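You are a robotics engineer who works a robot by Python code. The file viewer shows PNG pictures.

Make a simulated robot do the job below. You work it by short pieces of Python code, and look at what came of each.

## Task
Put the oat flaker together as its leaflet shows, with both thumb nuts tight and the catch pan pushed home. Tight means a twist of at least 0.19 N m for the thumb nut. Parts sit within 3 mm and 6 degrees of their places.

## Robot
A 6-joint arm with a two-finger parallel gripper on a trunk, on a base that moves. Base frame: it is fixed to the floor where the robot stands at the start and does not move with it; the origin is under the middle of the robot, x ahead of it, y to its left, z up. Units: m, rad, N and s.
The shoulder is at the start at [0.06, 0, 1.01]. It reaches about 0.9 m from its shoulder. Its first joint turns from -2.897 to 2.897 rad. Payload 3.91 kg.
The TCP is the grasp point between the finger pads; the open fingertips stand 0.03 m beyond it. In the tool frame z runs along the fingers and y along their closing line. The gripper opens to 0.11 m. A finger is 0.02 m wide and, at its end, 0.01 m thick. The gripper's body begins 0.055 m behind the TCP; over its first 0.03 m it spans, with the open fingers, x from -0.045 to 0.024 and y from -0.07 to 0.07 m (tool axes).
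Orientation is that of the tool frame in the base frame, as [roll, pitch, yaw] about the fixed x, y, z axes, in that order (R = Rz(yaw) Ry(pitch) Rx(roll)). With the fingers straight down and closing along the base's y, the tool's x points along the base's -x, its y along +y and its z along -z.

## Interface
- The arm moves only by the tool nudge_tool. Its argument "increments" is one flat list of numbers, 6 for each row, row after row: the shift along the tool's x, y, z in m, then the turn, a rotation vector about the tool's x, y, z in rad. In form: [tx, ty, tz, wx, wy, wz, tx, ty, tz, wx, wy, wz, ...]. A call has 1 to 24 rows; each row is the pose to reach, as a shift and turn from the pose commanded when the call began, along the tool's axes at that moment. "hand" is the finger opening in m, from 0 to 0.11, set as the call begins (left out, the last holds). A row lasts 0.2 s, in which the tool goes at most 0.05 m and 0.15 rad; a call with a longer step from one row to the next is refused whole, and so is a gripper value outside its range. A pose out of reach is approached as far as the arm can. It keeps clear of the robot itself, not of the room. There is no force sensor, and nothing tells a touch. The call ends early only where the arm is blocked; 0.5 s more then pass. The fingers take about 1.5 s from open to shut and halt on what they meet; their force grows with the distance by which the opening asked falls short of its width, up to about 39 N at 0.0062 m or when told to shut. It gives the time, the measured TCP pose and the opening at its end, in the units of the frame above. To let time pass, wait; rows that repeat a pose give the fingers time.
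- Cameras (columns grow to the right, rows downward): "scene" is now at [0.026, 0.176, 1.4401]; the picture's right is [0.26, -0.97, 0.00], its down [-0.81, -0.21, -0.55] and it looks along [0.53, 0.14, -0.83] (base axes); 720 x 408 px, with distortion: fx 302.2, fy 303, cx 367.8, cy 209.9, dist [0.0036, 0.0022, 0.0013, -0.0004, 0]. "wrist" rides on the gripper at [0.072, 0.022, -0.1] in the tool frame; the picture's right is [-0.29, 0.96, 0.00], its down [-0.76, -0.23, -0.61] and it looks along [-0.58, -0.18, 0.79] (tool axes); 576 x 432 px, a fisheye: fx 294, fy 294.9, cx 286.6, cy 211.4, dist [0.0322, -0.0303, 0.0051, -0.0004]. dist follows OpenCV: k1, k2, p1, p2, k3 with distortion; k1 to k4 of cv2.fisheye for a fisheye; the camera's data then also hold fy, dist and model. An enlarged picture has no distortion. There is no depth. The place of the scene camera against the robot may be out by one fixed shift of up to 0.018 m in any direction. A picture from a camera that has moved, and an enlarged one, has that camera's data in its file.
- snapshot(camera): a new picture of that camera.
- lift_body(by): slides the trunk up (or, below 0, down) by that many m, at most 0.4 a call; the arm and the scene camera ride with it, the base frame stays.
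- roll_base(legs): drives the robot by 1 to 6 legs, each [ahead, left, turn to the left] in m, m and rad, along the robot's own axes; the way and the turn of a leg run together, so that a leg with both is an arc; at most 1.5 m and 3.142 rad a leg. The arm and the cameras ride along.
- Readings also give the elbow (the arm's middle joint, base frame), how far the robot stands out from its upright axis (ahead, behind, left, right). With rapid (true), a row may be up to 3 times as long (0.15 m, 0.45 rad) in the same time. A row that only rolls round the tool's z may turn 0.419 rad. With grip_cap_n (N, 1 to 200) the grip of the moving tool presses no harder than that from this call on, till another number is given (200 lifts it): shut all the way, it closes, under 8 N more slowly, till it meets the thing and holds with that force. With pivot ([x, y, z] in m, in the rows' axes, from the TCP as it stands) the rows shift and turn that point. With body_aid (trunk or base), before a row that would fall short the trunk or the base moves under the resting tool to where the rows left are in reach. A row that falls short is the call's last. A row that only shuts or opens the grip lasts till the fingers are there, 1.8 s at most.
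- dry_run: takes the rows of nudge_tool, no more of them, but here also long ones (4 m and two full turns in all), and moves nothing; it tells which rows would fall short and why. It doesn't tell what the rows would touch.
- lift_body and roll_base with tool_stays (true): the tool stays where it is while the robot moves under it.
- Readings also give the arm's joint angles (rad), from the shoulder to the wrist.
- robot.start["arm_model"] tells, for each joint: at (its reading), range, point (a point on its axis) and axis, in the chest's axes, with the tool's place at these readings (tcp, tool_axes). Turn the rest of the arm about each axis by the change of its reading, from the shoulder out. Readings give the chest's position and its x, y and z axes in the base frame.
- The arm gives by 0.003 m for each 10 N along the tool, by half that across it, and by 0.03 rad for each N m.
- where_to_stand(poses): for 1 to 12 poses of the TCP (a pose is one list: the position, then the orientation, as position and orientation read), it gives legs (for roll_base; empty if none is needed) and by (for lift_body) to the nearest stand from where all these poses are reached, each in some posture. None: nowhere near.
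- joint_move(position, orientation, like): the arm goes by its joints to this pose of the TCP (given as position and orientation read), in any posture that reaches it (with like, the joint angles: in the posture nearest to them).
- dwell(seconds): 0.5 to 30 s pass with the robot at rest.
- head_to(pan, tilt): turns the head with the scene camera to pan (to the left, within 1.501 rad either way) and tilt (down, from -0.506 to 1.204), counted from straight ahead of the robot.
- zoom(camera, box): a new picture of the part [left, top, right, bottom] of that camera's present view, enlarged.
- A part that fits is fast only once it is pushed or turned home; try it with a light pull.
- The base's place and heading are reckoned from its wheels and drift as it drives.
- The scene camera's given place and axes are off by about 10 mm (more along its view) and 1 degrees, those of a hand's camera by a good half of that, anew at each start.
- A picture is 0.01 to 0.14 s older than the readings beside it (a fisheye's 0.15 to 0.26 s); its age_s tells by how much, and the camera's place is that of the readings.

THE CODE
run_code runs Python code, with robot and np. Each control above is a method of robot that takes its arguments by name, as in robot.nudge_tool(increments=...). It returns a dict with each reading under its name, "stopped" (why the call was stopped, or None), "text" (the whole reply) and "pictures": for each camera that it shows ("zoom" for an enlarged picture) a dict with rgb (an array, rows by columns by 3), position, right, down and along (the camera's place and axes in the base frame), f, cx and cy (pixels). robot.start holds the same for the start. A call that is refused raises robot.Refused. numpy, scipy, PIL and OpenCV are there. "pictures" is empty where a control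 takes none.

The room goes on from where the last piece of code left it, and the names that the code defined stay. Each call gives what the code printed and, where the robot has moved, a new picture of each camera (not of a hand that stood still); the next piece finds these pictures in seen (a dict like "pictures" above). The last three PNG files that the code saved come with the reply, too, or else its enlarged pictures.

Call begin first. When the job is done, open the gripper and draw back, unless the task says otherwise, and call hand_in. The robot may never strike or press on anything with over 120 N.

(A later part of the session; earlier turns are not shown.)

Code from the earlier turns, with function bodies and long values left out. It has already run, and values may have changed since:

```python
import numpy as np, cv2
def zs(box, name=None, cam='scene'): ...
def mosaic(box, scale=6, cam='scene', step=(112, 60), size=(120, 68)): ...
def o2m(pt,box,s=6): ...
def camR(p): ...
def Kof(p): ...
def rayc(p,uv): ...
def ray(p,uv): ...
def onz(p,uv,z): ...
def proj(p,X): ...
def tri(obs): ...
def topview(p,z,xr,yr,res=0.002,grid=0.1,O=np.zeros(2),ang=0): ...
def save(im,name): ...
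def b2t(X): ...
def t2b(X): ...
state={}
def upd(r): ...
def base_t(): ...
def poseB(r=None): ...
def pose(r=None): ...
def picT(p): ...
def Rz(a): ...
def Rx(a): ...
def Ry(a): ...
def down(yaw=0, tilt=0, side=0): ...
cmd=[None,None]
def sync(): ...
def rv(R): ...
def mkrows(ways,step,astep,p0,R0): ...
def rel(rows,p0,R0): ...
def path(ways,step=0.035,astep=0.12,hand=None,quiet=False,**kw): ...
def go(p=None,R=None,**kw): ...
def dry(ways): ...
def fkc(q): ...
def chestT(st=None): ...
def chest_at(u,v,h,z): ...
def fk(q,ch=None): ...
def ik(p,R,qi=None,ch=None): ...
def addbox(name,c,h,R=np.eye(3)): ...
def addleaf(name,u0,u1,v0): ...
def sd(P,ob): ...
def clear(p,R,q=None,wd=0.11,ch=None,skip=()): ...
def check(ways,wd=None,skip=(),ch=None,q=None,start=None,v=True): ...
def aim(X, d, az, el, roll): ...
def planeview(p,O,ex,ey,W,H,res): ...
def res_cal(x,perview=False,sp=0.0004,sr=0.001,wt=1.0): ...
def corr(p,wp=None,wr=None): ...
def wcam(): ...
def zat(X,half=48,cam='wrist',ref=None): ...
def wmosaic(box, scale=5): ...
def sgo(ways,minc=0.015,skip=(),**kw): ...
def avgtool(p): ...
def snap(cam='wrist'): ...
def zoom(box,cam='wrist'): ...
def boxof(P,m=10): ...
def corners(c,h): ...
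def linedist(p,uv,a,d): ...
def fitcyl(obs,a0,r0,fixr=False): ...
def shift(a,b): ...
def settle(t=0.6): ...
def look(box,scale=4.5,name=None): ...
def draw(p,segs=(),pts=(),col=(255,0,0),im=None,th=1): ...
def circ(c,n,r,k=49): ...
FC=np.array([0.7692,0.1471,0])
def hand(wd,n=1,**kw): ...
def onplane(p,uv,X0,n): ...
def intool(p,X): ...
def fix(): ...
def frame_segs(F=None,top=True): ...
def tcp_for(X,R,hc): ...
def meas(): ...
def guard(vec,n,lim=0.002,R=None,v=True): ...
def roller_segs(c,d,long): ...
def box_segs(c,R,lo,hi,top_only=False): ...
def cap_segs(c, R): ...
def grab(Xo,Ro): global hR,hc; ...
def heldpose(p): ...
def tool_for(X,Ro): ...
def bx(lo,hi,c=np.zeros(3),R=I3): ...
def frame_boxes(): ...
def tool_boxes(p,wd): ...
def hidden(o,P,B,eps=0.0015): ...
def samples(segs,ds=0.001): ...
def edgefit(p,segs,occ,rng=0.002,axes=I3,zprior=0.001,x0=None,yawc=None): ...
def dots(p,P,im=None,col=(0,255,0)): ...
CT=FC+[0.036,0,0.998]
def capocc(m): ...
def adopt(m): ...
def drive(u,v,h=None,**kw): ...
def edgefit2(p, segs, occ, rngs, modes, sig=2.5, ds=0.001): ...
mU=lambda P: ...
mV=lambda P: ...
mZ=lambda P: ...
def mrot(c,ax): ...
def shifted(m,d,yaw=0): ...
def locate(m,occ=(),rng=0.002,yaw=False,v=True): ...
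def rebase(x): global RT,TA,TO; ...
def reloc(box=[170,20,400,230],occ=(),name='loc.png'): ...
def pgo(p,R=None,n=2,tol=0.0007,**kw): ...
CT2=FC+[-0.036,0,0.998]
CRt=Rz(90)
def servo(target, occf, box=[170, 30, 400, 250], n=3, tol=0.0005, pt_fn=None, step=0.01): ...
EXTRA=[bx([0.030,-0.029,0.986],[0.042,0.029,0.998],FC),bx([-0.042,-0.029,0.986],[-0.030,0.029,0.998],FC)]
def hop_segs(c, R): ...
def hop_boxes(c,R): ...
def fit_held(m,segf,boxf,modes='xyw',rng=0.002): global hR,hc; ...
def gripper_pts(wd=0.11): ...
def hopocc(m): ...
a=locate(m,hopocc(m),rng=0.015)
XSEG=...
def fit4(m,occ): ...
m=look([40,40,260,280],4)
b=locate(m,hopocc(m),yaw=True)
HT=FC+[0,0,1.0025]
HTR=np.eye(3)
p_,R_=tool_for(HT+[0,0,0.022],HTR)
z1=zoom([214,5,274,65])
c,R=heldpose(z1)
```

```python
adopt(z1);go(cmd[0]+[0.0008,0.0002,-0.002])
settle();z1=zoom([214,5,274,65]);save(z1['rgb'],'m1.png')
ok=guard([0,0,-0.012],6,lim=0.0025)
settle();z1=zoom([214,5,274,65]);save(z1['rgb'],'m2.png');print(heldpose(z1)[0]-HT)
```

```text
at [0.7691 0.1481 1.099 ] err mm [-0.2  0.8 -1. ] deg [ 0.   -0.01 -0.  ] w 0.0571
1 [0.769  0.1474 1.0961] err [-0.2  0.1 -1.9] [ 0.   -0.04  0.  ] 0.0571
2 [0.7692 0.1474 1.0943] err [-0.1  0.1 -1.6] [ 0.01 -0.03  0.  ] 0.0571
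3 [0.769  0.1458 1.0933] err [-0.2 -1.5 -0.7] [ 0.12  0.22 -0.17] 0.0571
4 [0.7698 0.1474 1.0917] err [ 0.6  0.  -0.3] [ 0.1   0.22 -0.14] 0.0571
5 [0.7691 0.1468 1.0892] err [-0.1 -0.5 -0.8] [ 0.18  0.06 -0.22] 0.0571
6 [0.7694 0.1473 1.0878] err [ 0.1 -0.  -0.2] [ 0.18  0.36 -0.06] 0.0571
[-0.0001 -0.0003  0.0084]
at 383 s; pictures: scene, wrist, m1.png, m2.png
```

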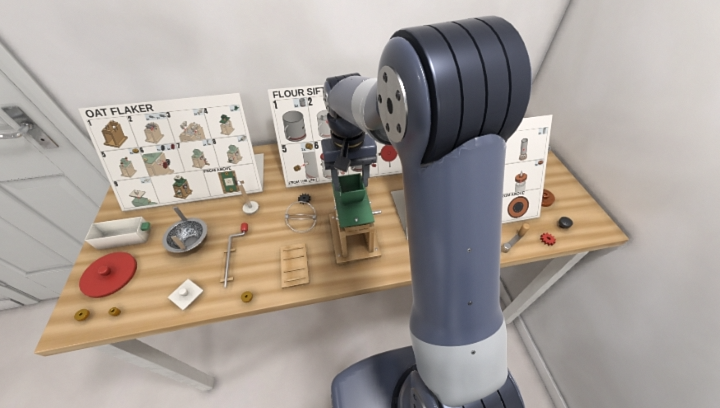

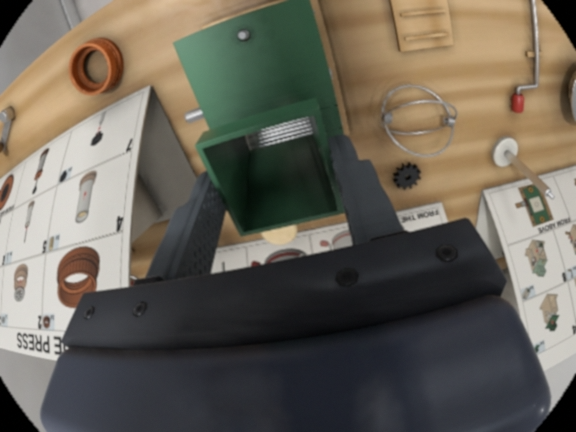

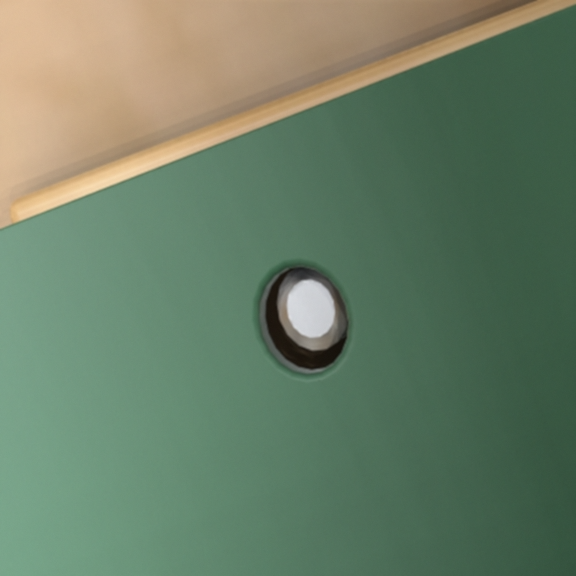

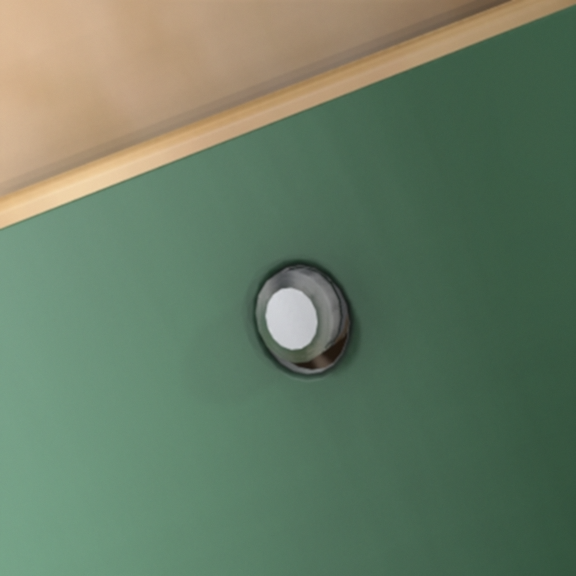

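```python
ok=guard([0,0,-0.012],6,lim=0.0022)
print(heldpose(snap())[0]-HT)
hand(0.075);HELDP=np.zeros((0,4))
go(cmd[0]+[0,0,0.04],step=0.015)
addbox('plate',FC+[0,0,1.0005],[0.0416,0.0777,0.002]);addbox('hopper',FC+[0,0,1.033],[0.0286,0.0286,0.03])
sgo([(FC+[0,0,1.13],down(0)),(FC+[-0.0,0,1.125],down(-90,0))],hand=0.11)
m=look([150,10,420,200],4.5);save(draw(m,hop_segs(HT,HTR)),'m1.png')
```

```text
1 [0.769  0.1469 1.0852] err [-0.2 -0.5 -0.8] [ 0.11  0.39 -0.04] 0.0571
2 [0.7683 0.1461 1.0839] err [-0.9 -1.2 -0.1] [ 0.15  0.18 -0.19] 0.0571
3 [0.7684 0.1464 1.0817] err [-0.9 -0.9 -0.3] [ 0.22  0.18 -0.08] 0.0571
4 [0.7684 0.1471 1.0808] err [-0.8 -0.2  0.8] [ 0.08  0.16 -0.09] 0.0571
5 [0.7685 0.1473 1.0808] err [-0.7 -0.   2.8] [ 0.09  0.25 -0.09] 0.0571
contact
[-0.0007 -0.0004  0.0015]
width 0.075
at [0.7682 0.1471 1.1178] err mm [-1.1 -0.2 -0.2] deg [ 0.06  0.16 -0.06] w 0.075
clear 0.033 hopper ikerr 0.0000 jmarg 0.75 [-0.14  0.54  0.    1.36  0.    1.24  1.72]
at [0.7696 0.1468 1.1258] err mm [ 0.4 -0.3  0.8] deg [-0.15  0.   -0.01] w 0.11
at 394 s; pictures: scene, wrist, m1.png
```

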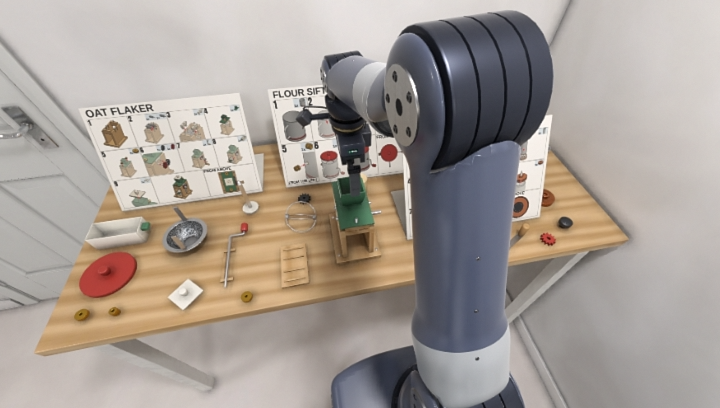

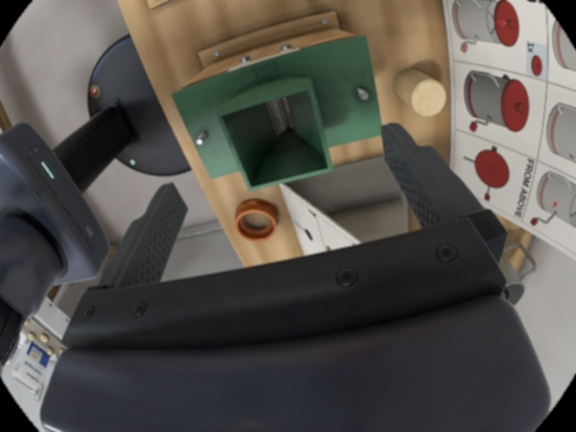

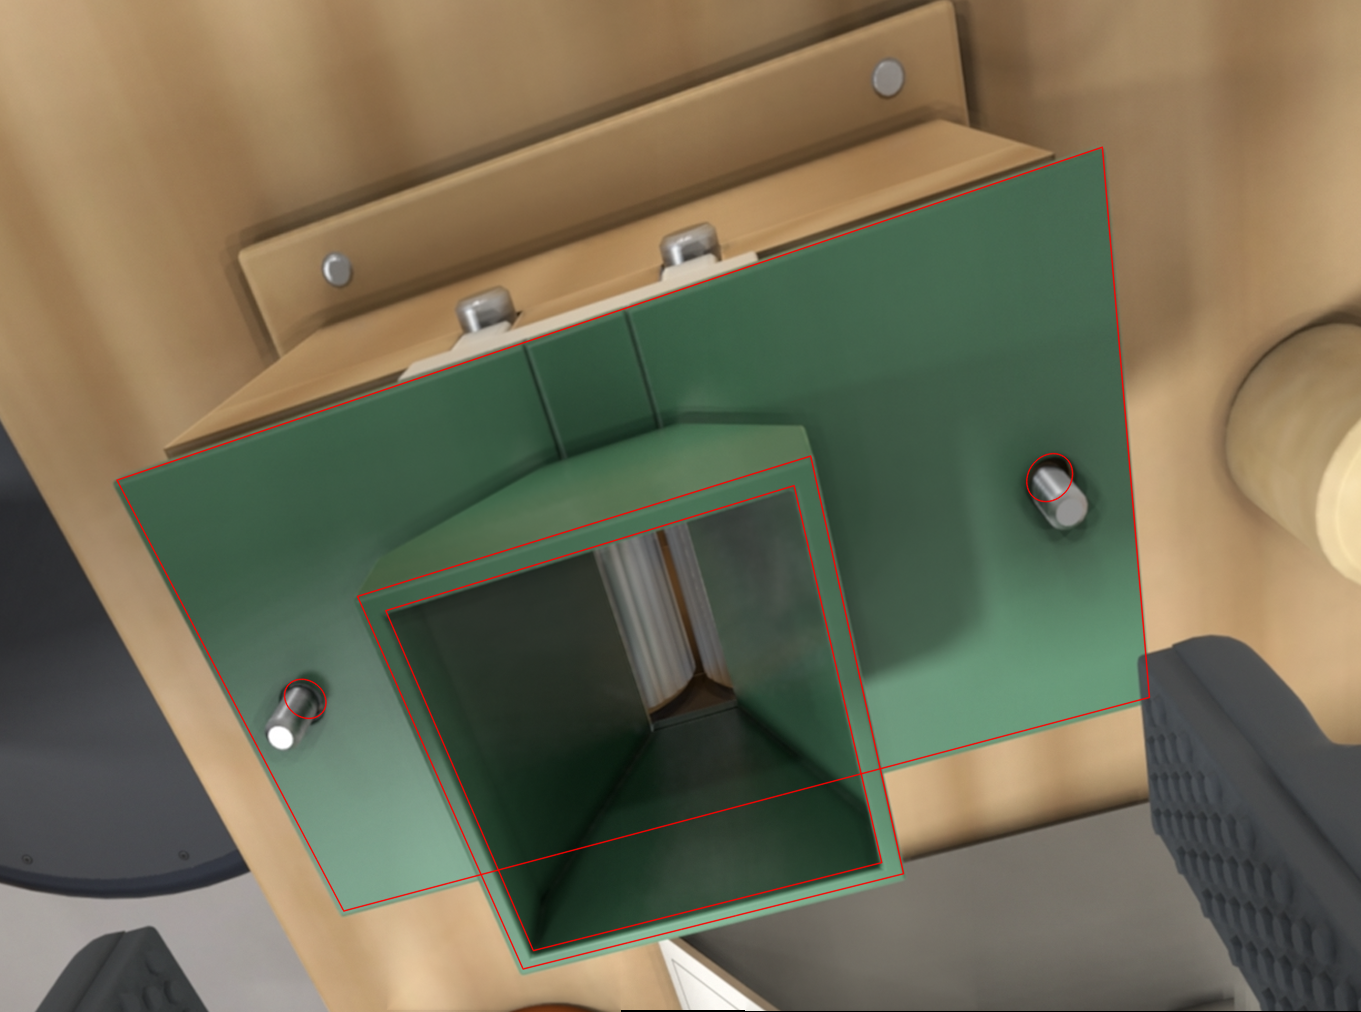

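```python
HT=FC+[0,0,1.003]
EXTRA+=hop_boxes(HT,HTR);XSEG=hop_segs(HT,HTR)[:12]
fit4(m,())
sgo([(FC+[0,-0.03,1.14],down(0)),([0.8,0.02,1.14],down(0))])
drive(0.53,-0.37)
sgo([([0.7,0.05,1.14],down(0)),([0.77,0.10,1.125],down(0))])
m=reloc();fit4(m,())
```

```text
fit4 [-0.09 -0.12  1.45  0.17] score 2.03/0.95
clear 0.037 hopper ikerr 0.0000 jmarg 0.76 [-0.11  0.2   0.    1.77  0.    1.17  0.11]
at [0.8005 0.0186 1.139 ] err mm [ 0.5 -1.4 -1. ] deg [0.11 0.09 0.07] w 0.11
base [ 0.5325 -0.3719  1.5755] tool [0.4955 0.0273 1.1391]
clear 0.042 hopper ikerr 0.0000 jmarg 0.77 [ 0.53  0.56  0.    1.34  0.    1.24 -0.52]
at [0.7697 0.099  1.1263] err mm [-0.3 -1.   1.3] deg [0.11 0.09 0.19] w 0.11
frame seen off by [ 3.28 -2.94] score 1.40/0.70 n=1295
frame seen off by [ 0.19  0.26 -4.5 ] score 2.11/1.02 n=1314
fit4 [-0.15 -0.69  1.54 -0.71] score 2.31/1.00
at 404 s; pictures: scene, wrist, loc.png
```

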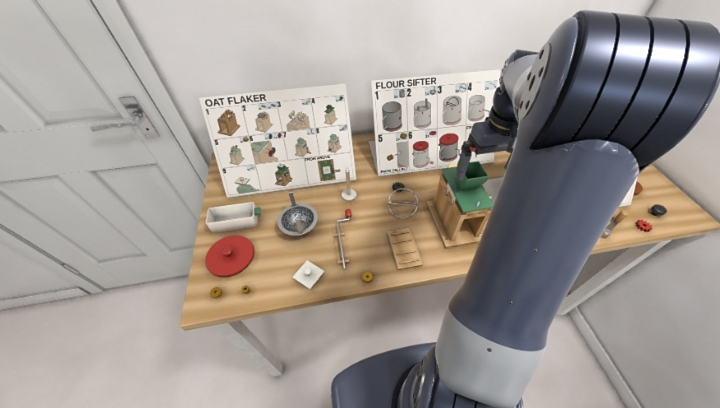

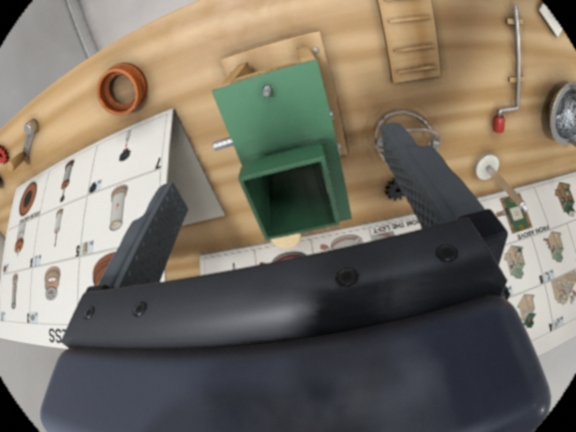

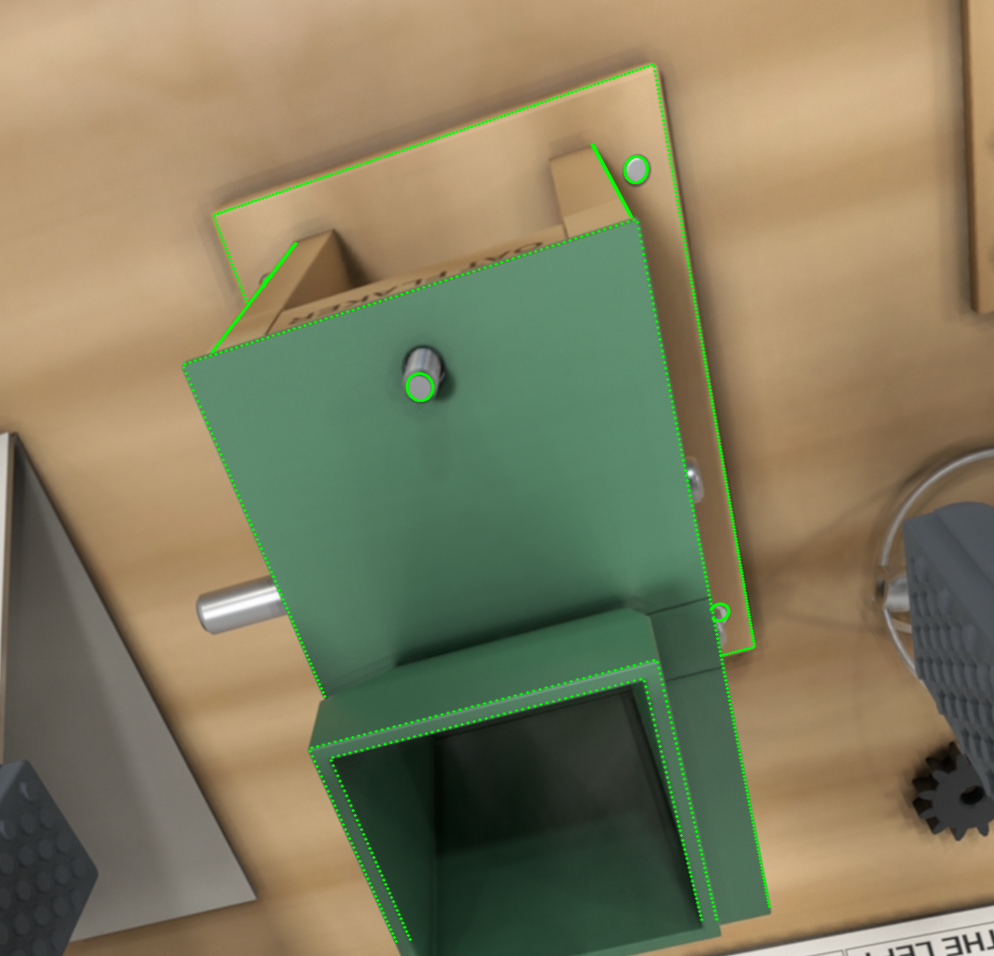

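```python
def hop_segs(c,R):
    S=box_segs(c,R,[-0.042,-0.078,-0.004],[0.042,0.078,0],True)+box_segs(c,R,[-0.0287,-0.0287,0],[0.0287,0.0287,0.0602],True)+box_segs(c,R,[-0.026,-0.026,0],[0.026,0.026,0.0602],True)
    return S+[circ(c+R@[0,s_*0.0653,0],R[:,2],0.0036) for s_ in(-1,1)]
HT=FC+[0,0,1.0037];XSEG=hop_segs(HT,HTR)[:12];fit4(m,())
s_=snap('scene');X=onz(s_,(367,276),0.86);print(X)
sgo([([0.68,0.03,1.11],down(0)),([0.5,0.02,1.0],down(0)),([X[0]+0.01,X[1]+0.01,0.93],down(0))],hand=0.045)
NV=[look([200,60,360,200],5.5,'m1.png')]
sgo(([X[0]+0.01,X[1]+0.01,0.92],down(90,-10)))
NV.append(look([200,60,360,200],5.5,'m2.png'))
```

```text
fit4 [-0.03 -0.31  0.17 -1.76] score 2.26/1.01
[0.4642 0.0093 0.86  ]
clear 0.037 hopper ikerr 0.0000 jmarg 0.67 [-0.17  0.67  0.    1.98 -0.    0.49  0.18]
at [0.4739 0.017  0.9303] err mm [-0.3 -2.3  0.3] deg [-0.11  0.03 -0.01] w 0.0456
clear 0.039 table ikerr 0.0000 jmarg 0.64 [-0.06  0.71  0.    1.99  0.4   0.46 -1.86]
at [0.4748 0.019  0.9201] err mm [ 0.5 -0.3  0.1] deg [ 0.09 -0.09  0.21] w 0.0456
at 413 s; pictures: scene, wrist, m1.png, m2.png
```

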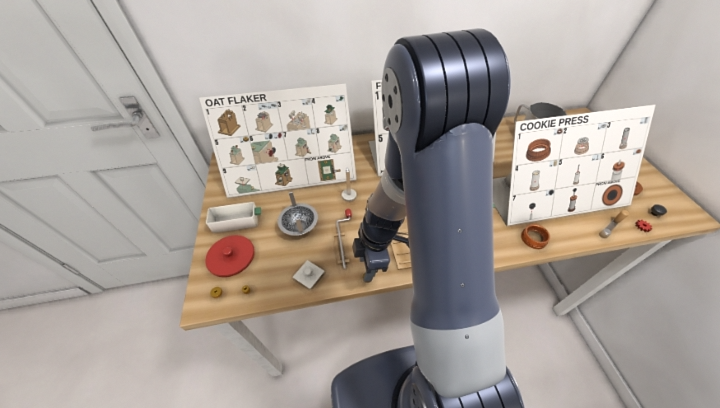

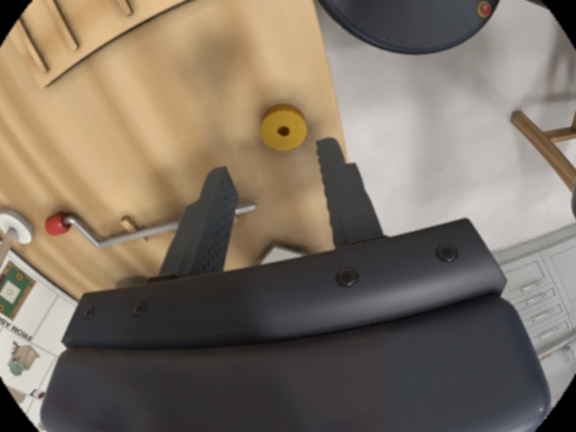

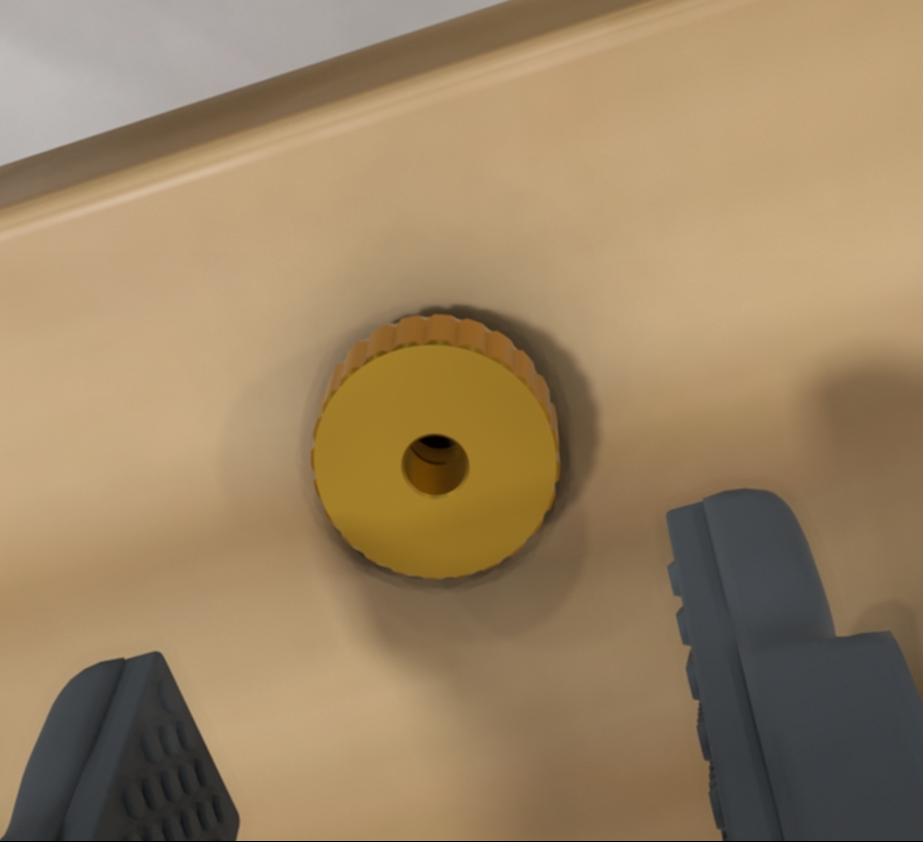

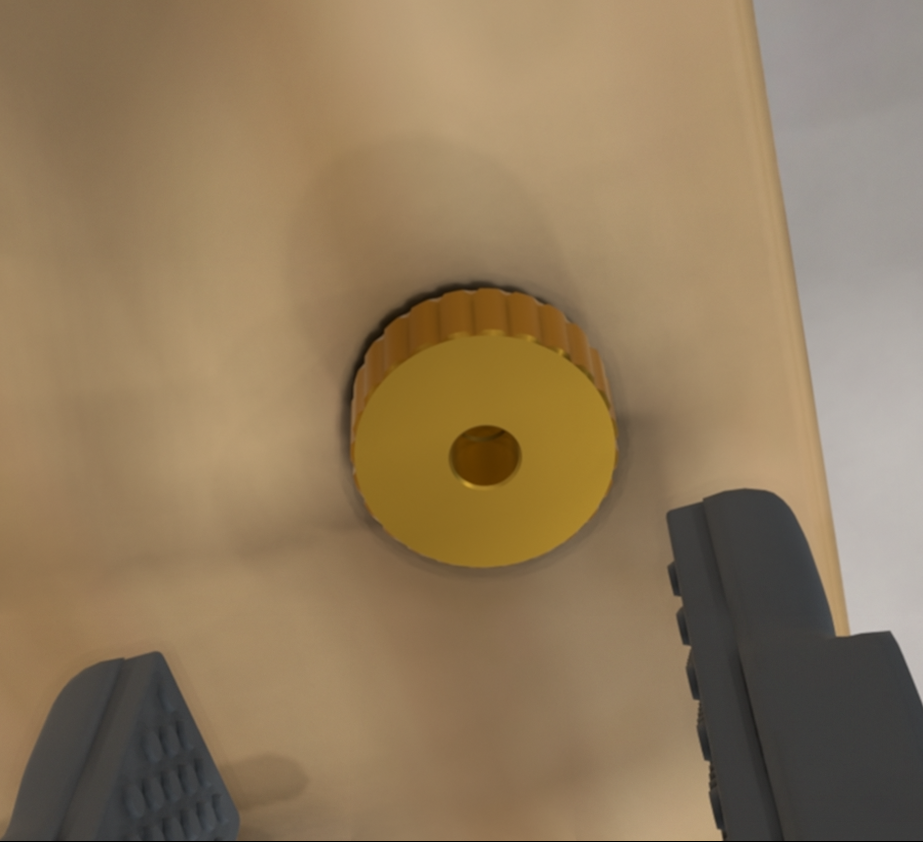

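```python
A,B=NV
N1,e=tri([(A,(435,464)),(B,(485,457))]);print(N1,e)
print([np.linalg.norm(onz(A,uv,N1[2])-N1) for uv in [(312,455),(560,460),(436,580),(438,342),(402,464),(469,464)]])
def nut_segs(c,R=np.eye(3),h=0.011): return [circ(c,R[:,2],0.013),circ(c,R[:,2],0.0034),circ(c-R[:,2]*h,R[:,2],0.013)]
save(np.hstack([draw(A,nut_segs(N1))[250:650,250:650],draw(B,nut_segs(N1))[250:650,290:690]]),'m1.png')
```

```text
[0.4738 0.0123 0.8641] [array([0.1, 0.2]), array([ 0.1, -0.1])]
[np.float64(0.013254539231860828), np.float64(0.013480102023639839), np.float64(0.013667598326506793), np.float64(0.01313768783183376), np.float64(0.003572148394945878), np.float64(0.003659848316182075)]
at 413 s; pictures: m1.png
```

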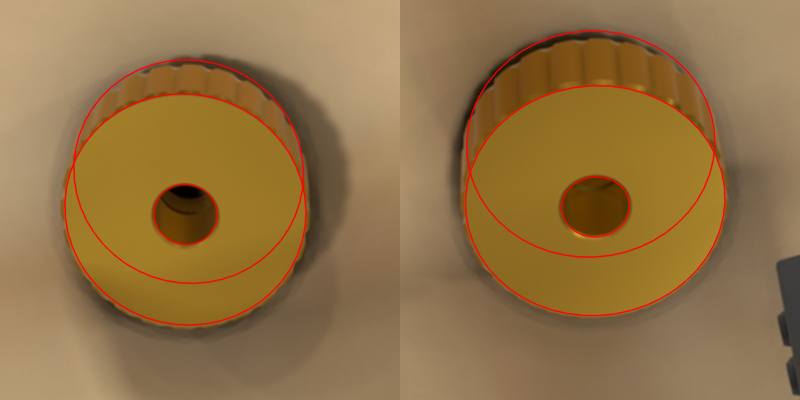

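```python
def nut_segs(c,R=np.eye(3)): return [circ(c,R[:,2],0.0133),circ(c,R[:,2],0.0035)]
def find_nut(m,X,rng=0.002,occ=()):
    x,s_,bg,P=edgefit2(m,nut_segs(X),tool_boxes(m,state['gripper_width'])+list(occ),[(rng,rng/8)]*2,[mU,mV],sig=max(2.5,rng*800))
    return X+[x[0],x[1],0]
def centre_nut(X,dz,R,n=4,tol=0.0003):
    for i in range(n):
        settle();m=zat(X,42);Xs=find_nut(m,X);pt,Rt=m['tool'];h=(Xs-pt)@Rt
        print('nut in tool',np.round(h*1000,2))
        adopt(m)
        if (np.abs(h[:2]).max()<tol and abs(h[2]-dz)<0.0007) or i==n-1: break
        go(pt+Rt@(h-[0,0,dz]),quiet=True,step=0.01)
    return m,Xs
pgo(N1+[0,0,0.04],down(0),hand=0.037,n=1)
go(N1+[0,0,0.0225],step=0.01)
m,Xs=centre_nut(N1,0.0225,None)
save(draw(m,nut_segs(Xs)),'m1.png')
hand(0.0,grip_cap_n=25);pt,Rt=m['tool'];hc=(Xs-pt)@Rt;hR=np.round(Rt.T)
go(cmd[0]+[0,0,0.05],step=0.012)
settle();m=zat(pose()[0]+pose()[1]@hc,42);fit_held(m,nut_segs,lambda c,R:[],'xy');save(draw(m,nut_segs(*heldpose(m))),'m2.png')
```

```text
pgo err mm [ 0.2  0.9 -1. ] deg [ 0.11 -0.05  0.16] iters 1
at [0.4742 0.0112 0.8875] err mm [ 0.4 -1.1  0.9] deg [-0.11 -0.05 -0.  ] w 0.0366
nut in tool [-1.81  0.75 24.03]
nut in tool [ 0.66 -0.27 20.83]
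nut in tool [-1.21 -0.5  24.21]
nut in tool [ 1.38  0.55 21.2 ]
width 0.0257
at [0.4745 0.014  0.9355] err mm [ 0.4 -0.2  0.2] deg [-0.17 -0.21 -0.16] w 0.0257
held fit xy [-1.08 -0.47] score 2.09/0.77 hc [0.0003 0.0001 0.0212]
at 425 s; pictures: scene, wrist, m1.png, m2.png
```

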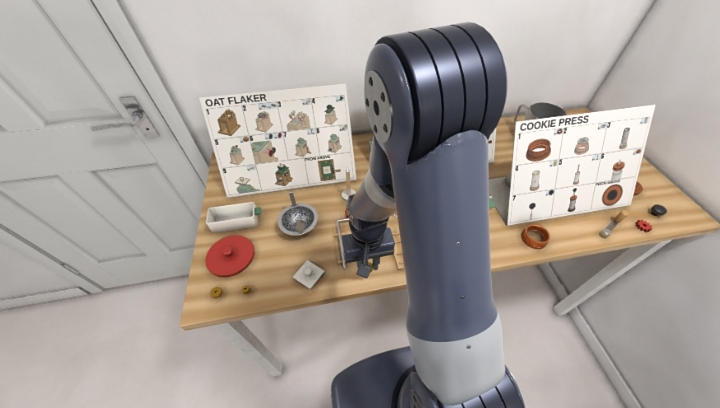

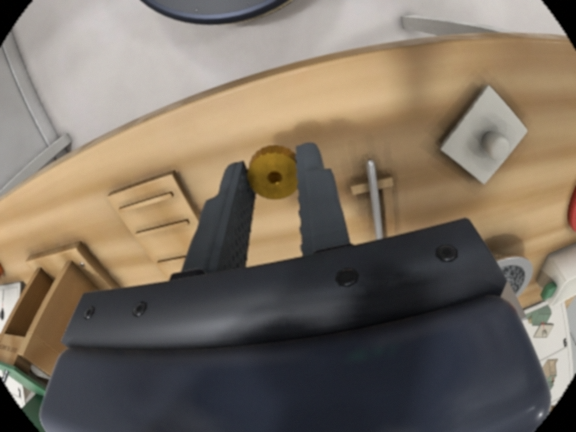

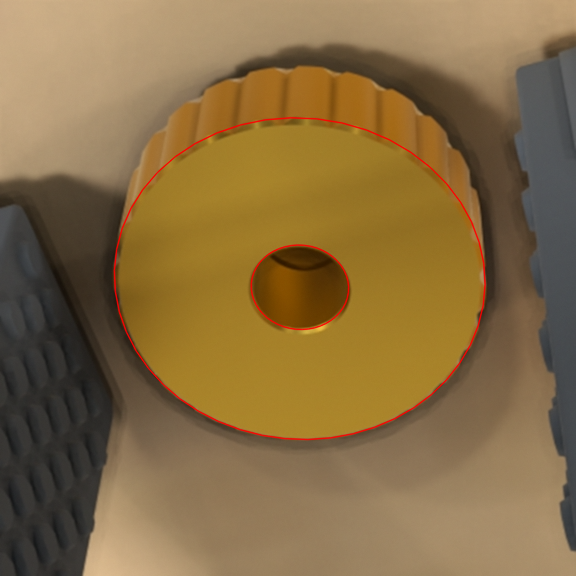

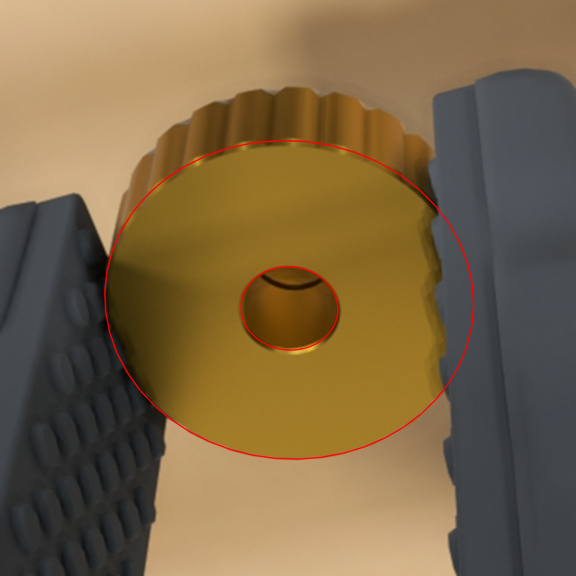

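```python
def servo(target,occf,box=[170,30,400,250],n=4,tol=0.0004,pt_fn=None,step=0.01,ztol=0.001):
    for i in range(n):
        m=look(box,4.5);m=locate(m,occf(m),v=False);X=heldpose(m)[0] if pt_fn is None else pt_fn(m)
        e=X-target;print('servo err',np.round(e*1000,2),'fit',np.round(m['x']*1000,2))
        adopt(m)
        if (np.abs(e)<np.array(tol if np.ndim(tol) else [tol,tol,ztol])).all() or i==n-1: break
        g=np.where(np.abs(e)<0.003,0.55,0.9)
        go(cmd[0]-e*g,quiet=True,step=step)
    return m
def nutocc(m):
    c,R=heldpose(m);return [bx([-0.014,-0.014,-0.014],[0.014,0.014,0.001],c,R)]
SF=FC+[0,-0.0655,1.0167];SR=FC+[0,0.0655,1.0167]
HELDP=np.array([[0,0,0.028,0.008]])
Rn=down(125)
sgo([([0.5,0.02,1.1],down(40)),(SF+[0,0,0.075],Rn)])
pgo(SF+[0,0,0.0212+0.014+0.006],Rn,n=1,step=0.015)
m=servo(SF+[0,0,0.018],nutocc,box=[130,30,400,250])
print(state['joint angles'],np.degrees(rv(cmd[1]@Rn.T)))
save(dots(m,m['P'],draw(m,nut_segs(*heldpose(m)))),'m1.png')
```

```text
clear 0.012 hopper ikerr 0.0000 jmarg 0.28 [ 0.56  0.55  0.    1.46  0.    1.13 -2.73]
Traceback (most recent call last):
  File "code80", line 15, in <module>
    sgo([([0.5,0.02,1.1],down(40)),(SF+[0,0,0.075],Rn)])
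    ~~~^^^^^^^^^^^^^^^^^^^^^^^^^^^^^^^^^^^^^^^^^^^^^^^^^
  File "code23", line 35, in sgo
    if c<minc or e>0.001: raise RuntimeError('unsafe')
                          ^^^^^^^^^^^^^^^^^^^^^^^^^^^^
RuntimeError: unsafe
at 425 s; pictures: none, as the robot has not moved
```

```python
sgo([([0.5,0.02,1.1],down(40)),(SF+[0,-0.02,0.09],Rn),(SF+[0,0,0.075],Rn)],minc=0.008)
pgo(SF+[0,0,0.0212+0.014+0.006],Rn,n=1,step=0.015)
m=servo(SF+[0,0,0.018],nutocc,box=[130,30,400,250])
print(state['joint angles'],np.degrees(rv(cmd[1]@Rn.T)))
save(dots(m,m['P'],draw(m,nut_segs(*heldpose(m)))),'m1.png')
```

```text
clear 0.012 hopper ikerr 0.0000 jmarg 0.25 [ 0.56  0.55  0.    1.46  0.    1.13 -2.73]
at [0.7702 0.0803 1.0912] err mm [ 1.  -1.3 -0.5] deg [-0.35  0.24 -0.34] w 0.0257
pgo err mm [ 0.2 -1.   0.1] deg [0.3  0.06 0.11] iters 1
servo err [-0.93  0.02  2.1 ] fit [ 1.43 -0.86]
servo err [-0.68 -0.36  0.8 ] fit [ 0.64 -0.36]
servo err [ 0.53 -0.03  0.53] fit [1.21 0.28]
servo err [ 0.53 -0.01  0.53] fit [1.21 0.26]
[0.559, 0.6, 0.0, 1.499, 0.005, 1.038, -2.733] [0.2634 0.0777 0.1038]
at 437 s; pictures: scene, wrist, m1.png
```

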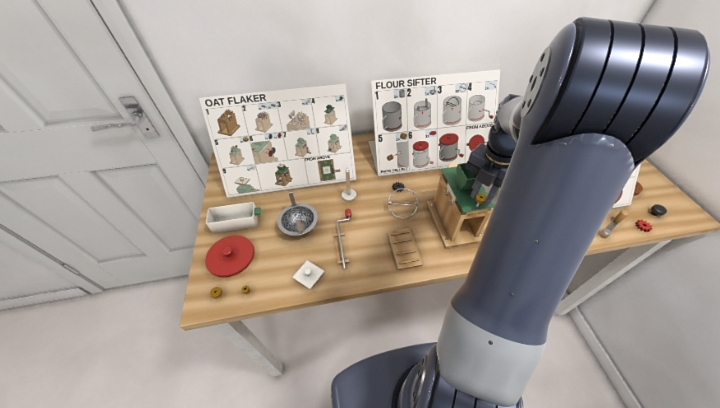

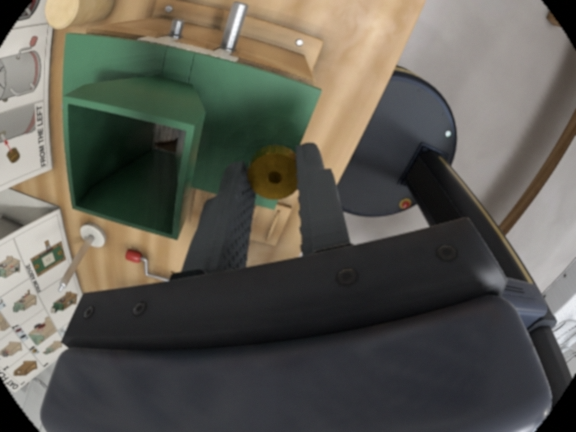

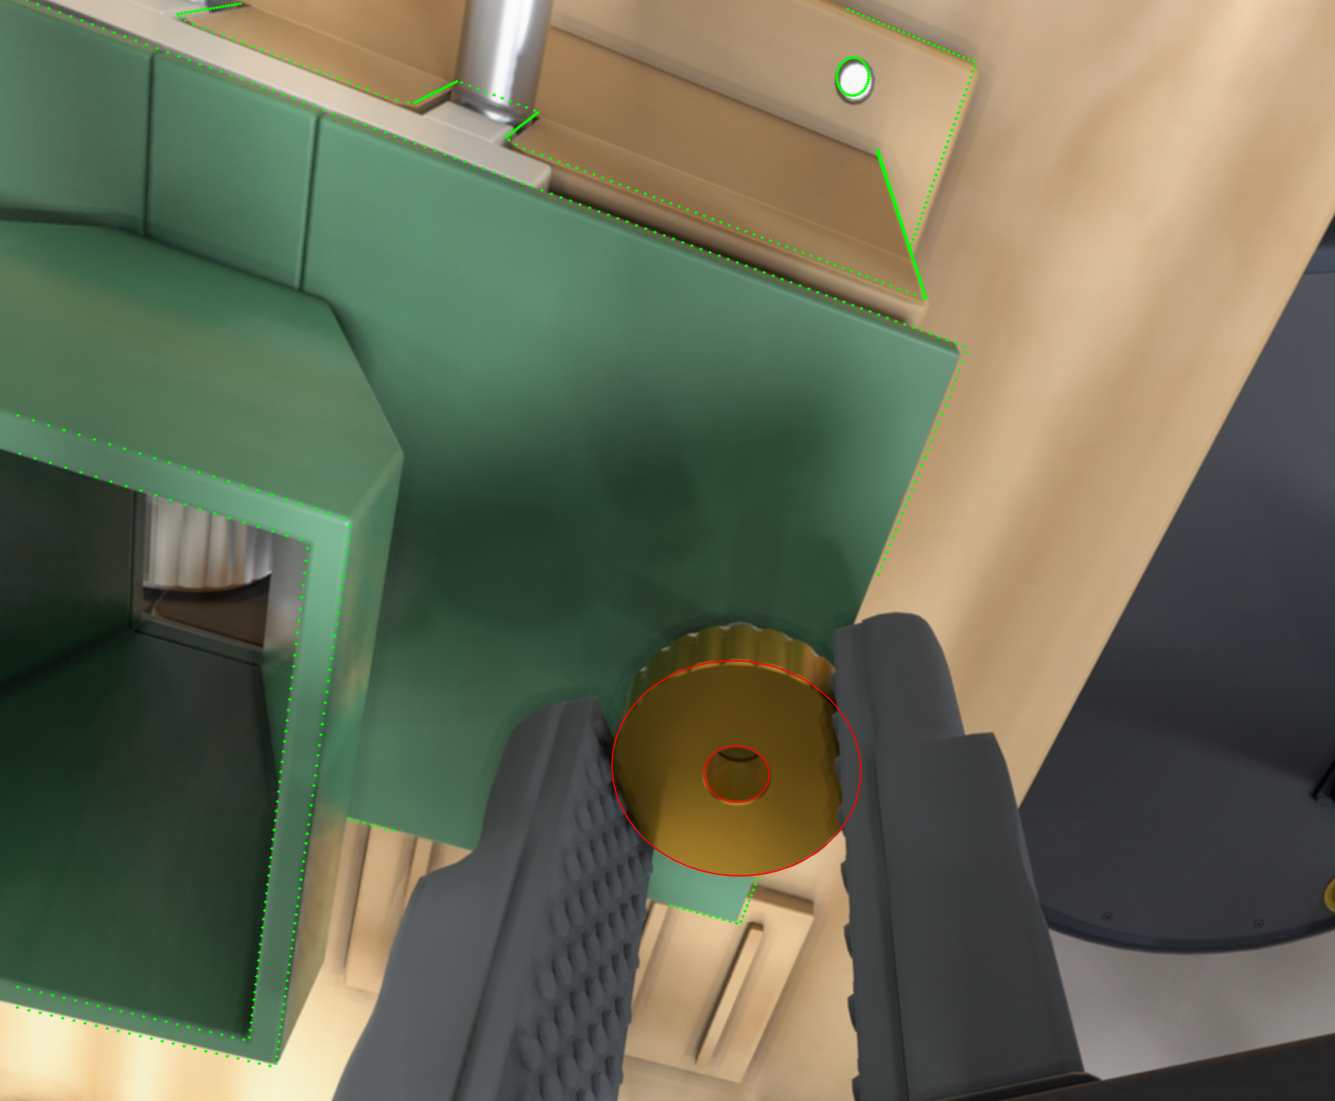

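```python
go(cmd[0]+[0,0,0.02])
def stud_segs(S): return [circ(S,[0,0,1],0.0022),[S+[0,0,-0.001],S+[0,0,-0.001]+1e-9]][:1]
settle();z1=zat(SF+[0,0,0.004],30)
save(draw(z1,stud_segs(SF)+[circ(SF-[0,0,0.013],[0,0,1],0.0036)]),'m1.png');print(heldpose(z1)[0]-SF)
zs_=zat(SF+[0,0,0.02],45,'scene');save(zs_['rgb'],'m2.png')
```

```text
at [0.7697 0.0813 1.0771] err mm [ 0.3 -0.1  0.7] deg [ 0.05 -0.07 -0.04] w 0.0257
[ 0.0011 -0.0007  0.0396]
at 439 s; pictures: scene, wrist, m1.png, m2.png
```

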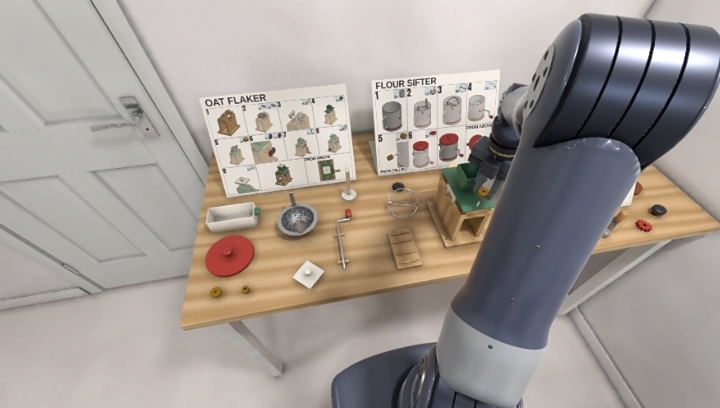

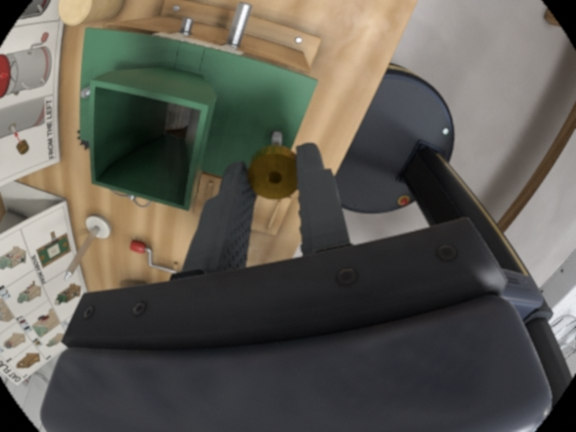

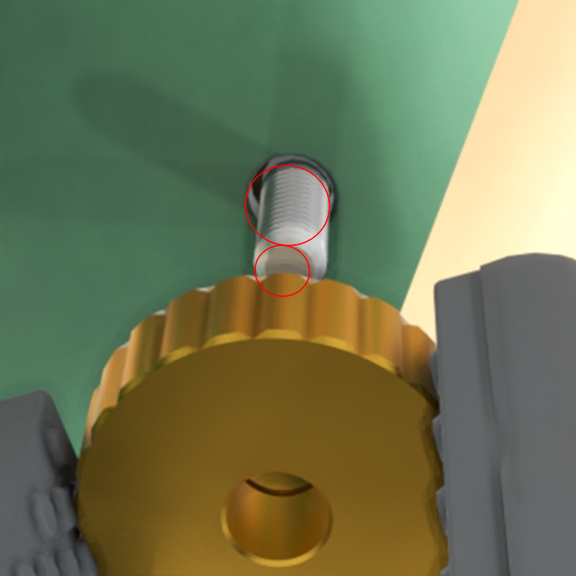

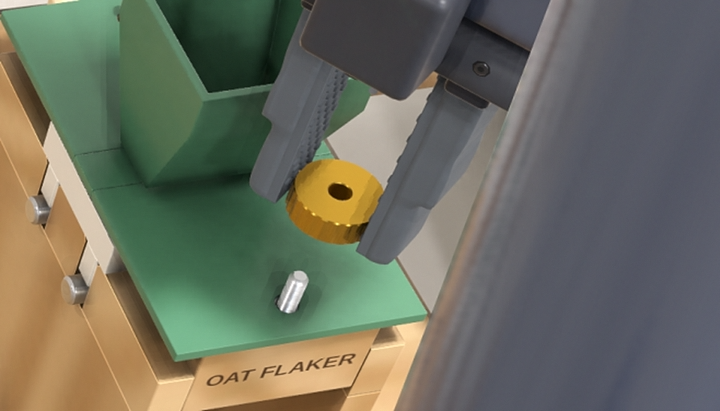

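```python
Sx=onz(z1,(290,269),1.0167);e=heldpose(z1)[0]-Sx;print(Sx-SF,e)
adopt(z1)
go(cmd[0]-[e[0]*0.8,e[1]*0.8,0.022],step=0.008)
guard([0,0,-0.012],8,lim=0.002)
m=look([130,30,400,250],4.5);m=locate(m,nutocc(m));print(heldpose(m)[0]-SF)
save(dots(m,m['P'],draw(m,nut_segs(*heldpose(m)))),'m1.png')
zs_=zat(SF+[0,0,0.02],45,'scene');save(zs_['rgb'],'m2.png')
```

```text
[ 0.0003 -0.0006  0.    ] [ 0.0007 -0.0001  0.0396]
at [0.7675 0.0813 1.0563] err mm [-1.9  0.5  0.8] deg [0.   0.05 0.  ] w 0.0257
1 [0.7687 0.0816 1.0534] err [-0.7  0.8 -0.6] [ 0.03 -0.02  0.07] 0.0257
2 [0.768  0.0811 1.0519] err [-1.4  0.3 -0.5] [0.04 0.   0.08] 0.0257
3 [0.7687 0.0811 1.0518] err [-0.7  0.3  0.8] [ 0.08 -0.1   0.03] 0.0257
4 [0.7688 0.0803 1.0501] err [-0.6 -0.5  0.6] [ 0.08 -0.3   0.06] 0.0257
5 [0.7685 0.0812 1.0472] err [-0.9  0.4 -0.8] [ 0.01 -0.22  0.07] 0.0257
6 [0.7684 0.0806 1.0468] err [-1.1 -0.1  0.4] [ 0.04 -0.2   0.1 ] 0.0257
7 [0.7686 0.0805 1.0443] err [-0.8 -0.3 -0.7] [ 0.03 -0.19  0.06] 0.0257
8 [0.7697 0.0816 1.0428] err [ 0.3  0.8 -0.7] [-0.03 -0.17  0.11] 0.0257
frame seen off by [1.28 0.2 ] score 1.89/0.98 n=664
[-0.0004 -0.      0.0049]
at 448 s; pictures: scene, wrist, m1.png, m2.png
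```

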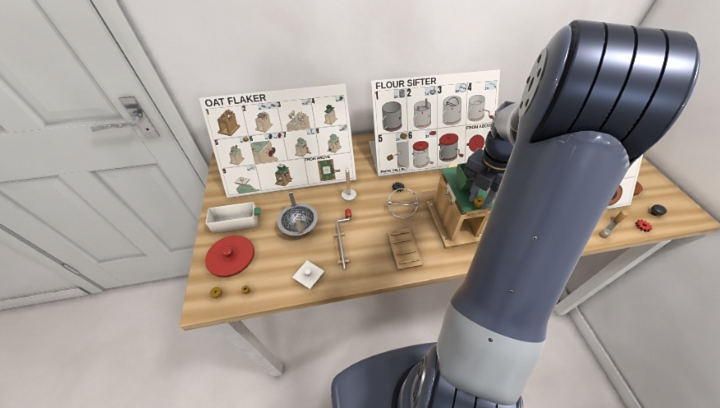

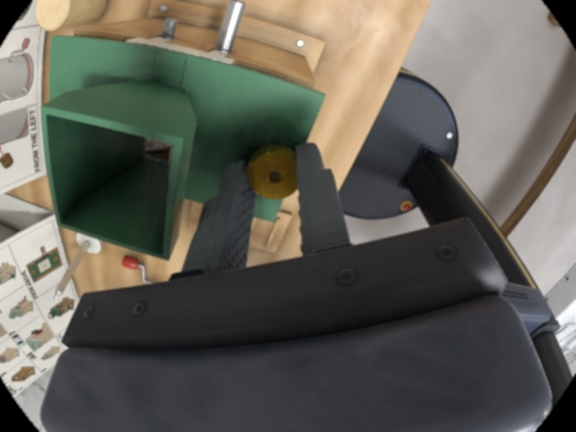

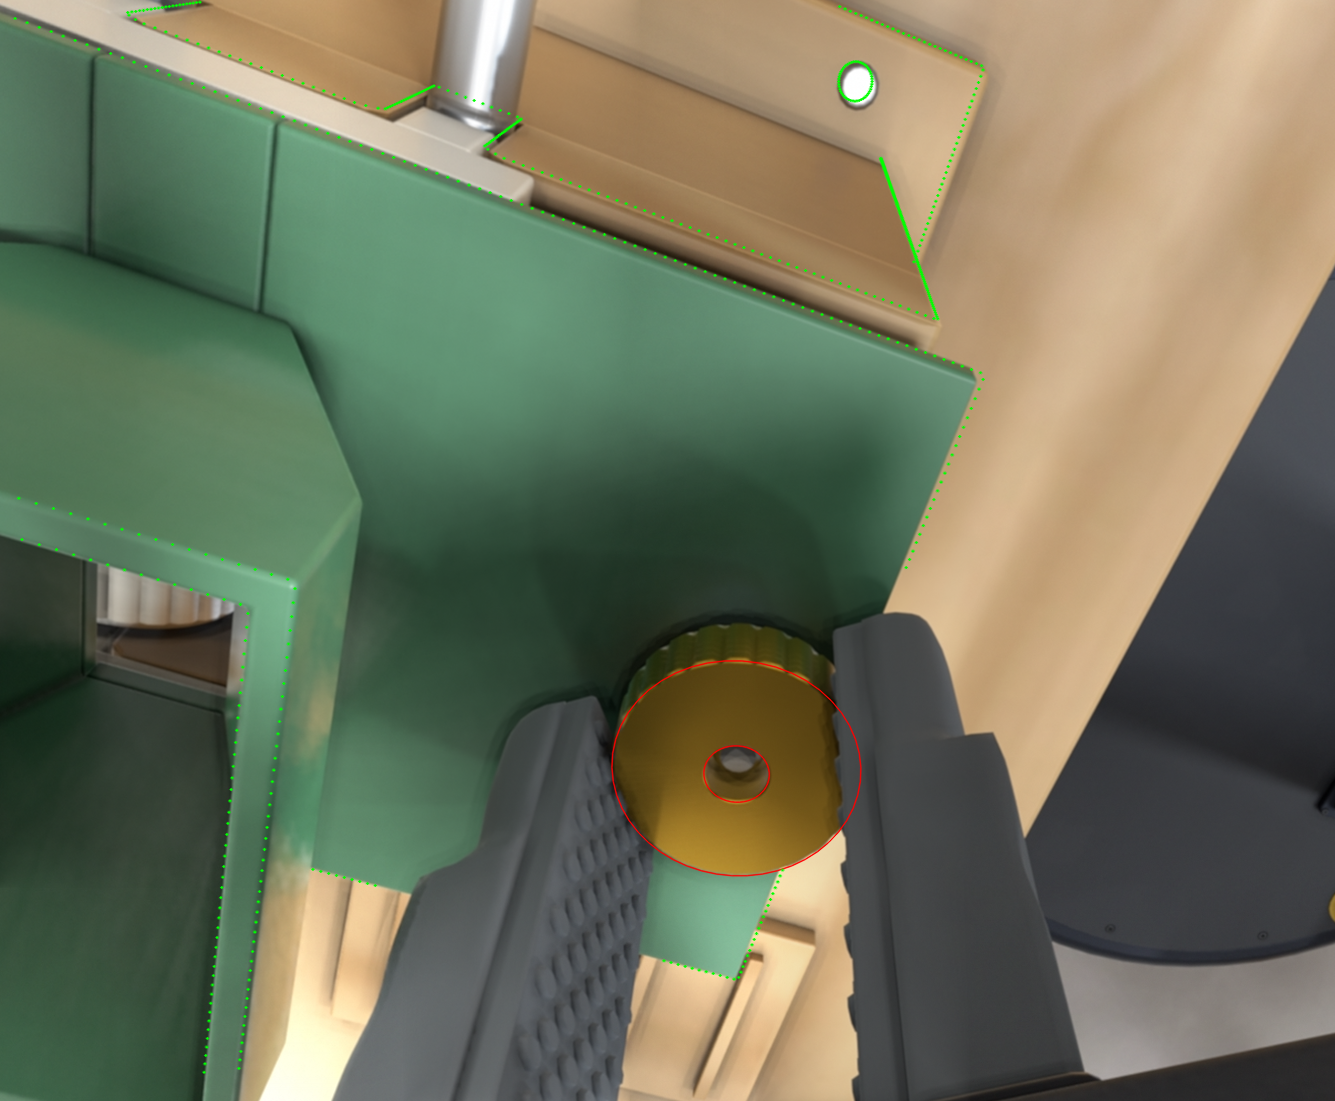

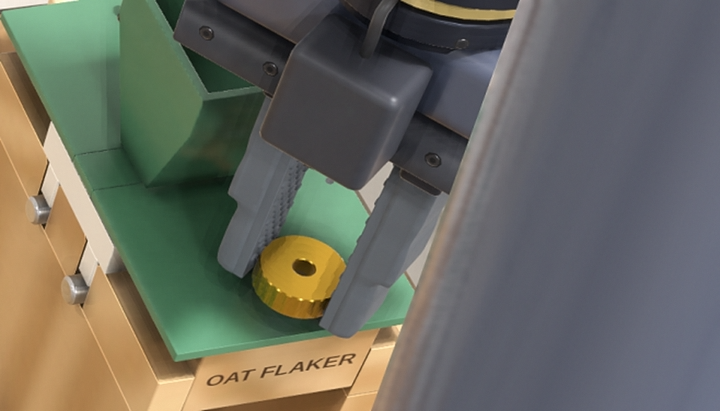

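```python
guard([0,0,-0.008],8,lim=0.0016)
settle();z1=zat(SF+[0,0,0.004],42);print(heldpose(z1)[0]-SF,cmd[0]);save(draw(z1,nut_segs(*heldpose(z1))),'m1.png')
```

```text
1 [0.7694 0.0814 1.0418] err [-0.   0.6 -0.6] [ 0.09 -0.21  0.05] 0.0257
2 [0.7694 0.0813 1.0418] err [-0.1  0.5  0.4] [ 0.15 -0.2   0.05] 0.0257
3 [0.7693 0.0813 1.0418] err [-0.1  0.5  1.3] [ 0.16 -0.21  0.05] 0.0257
4 [0.7694 0.0813 1.0418] err [-0.1  0.5  2.3] [ 0.16 -0.2   0.06] 0.0257
contact
[ 0.0005 -0.      0.0039] [0.7694 0.0808 1.0395]
at 452 s; pictures: scene, wrist, m1.png
```

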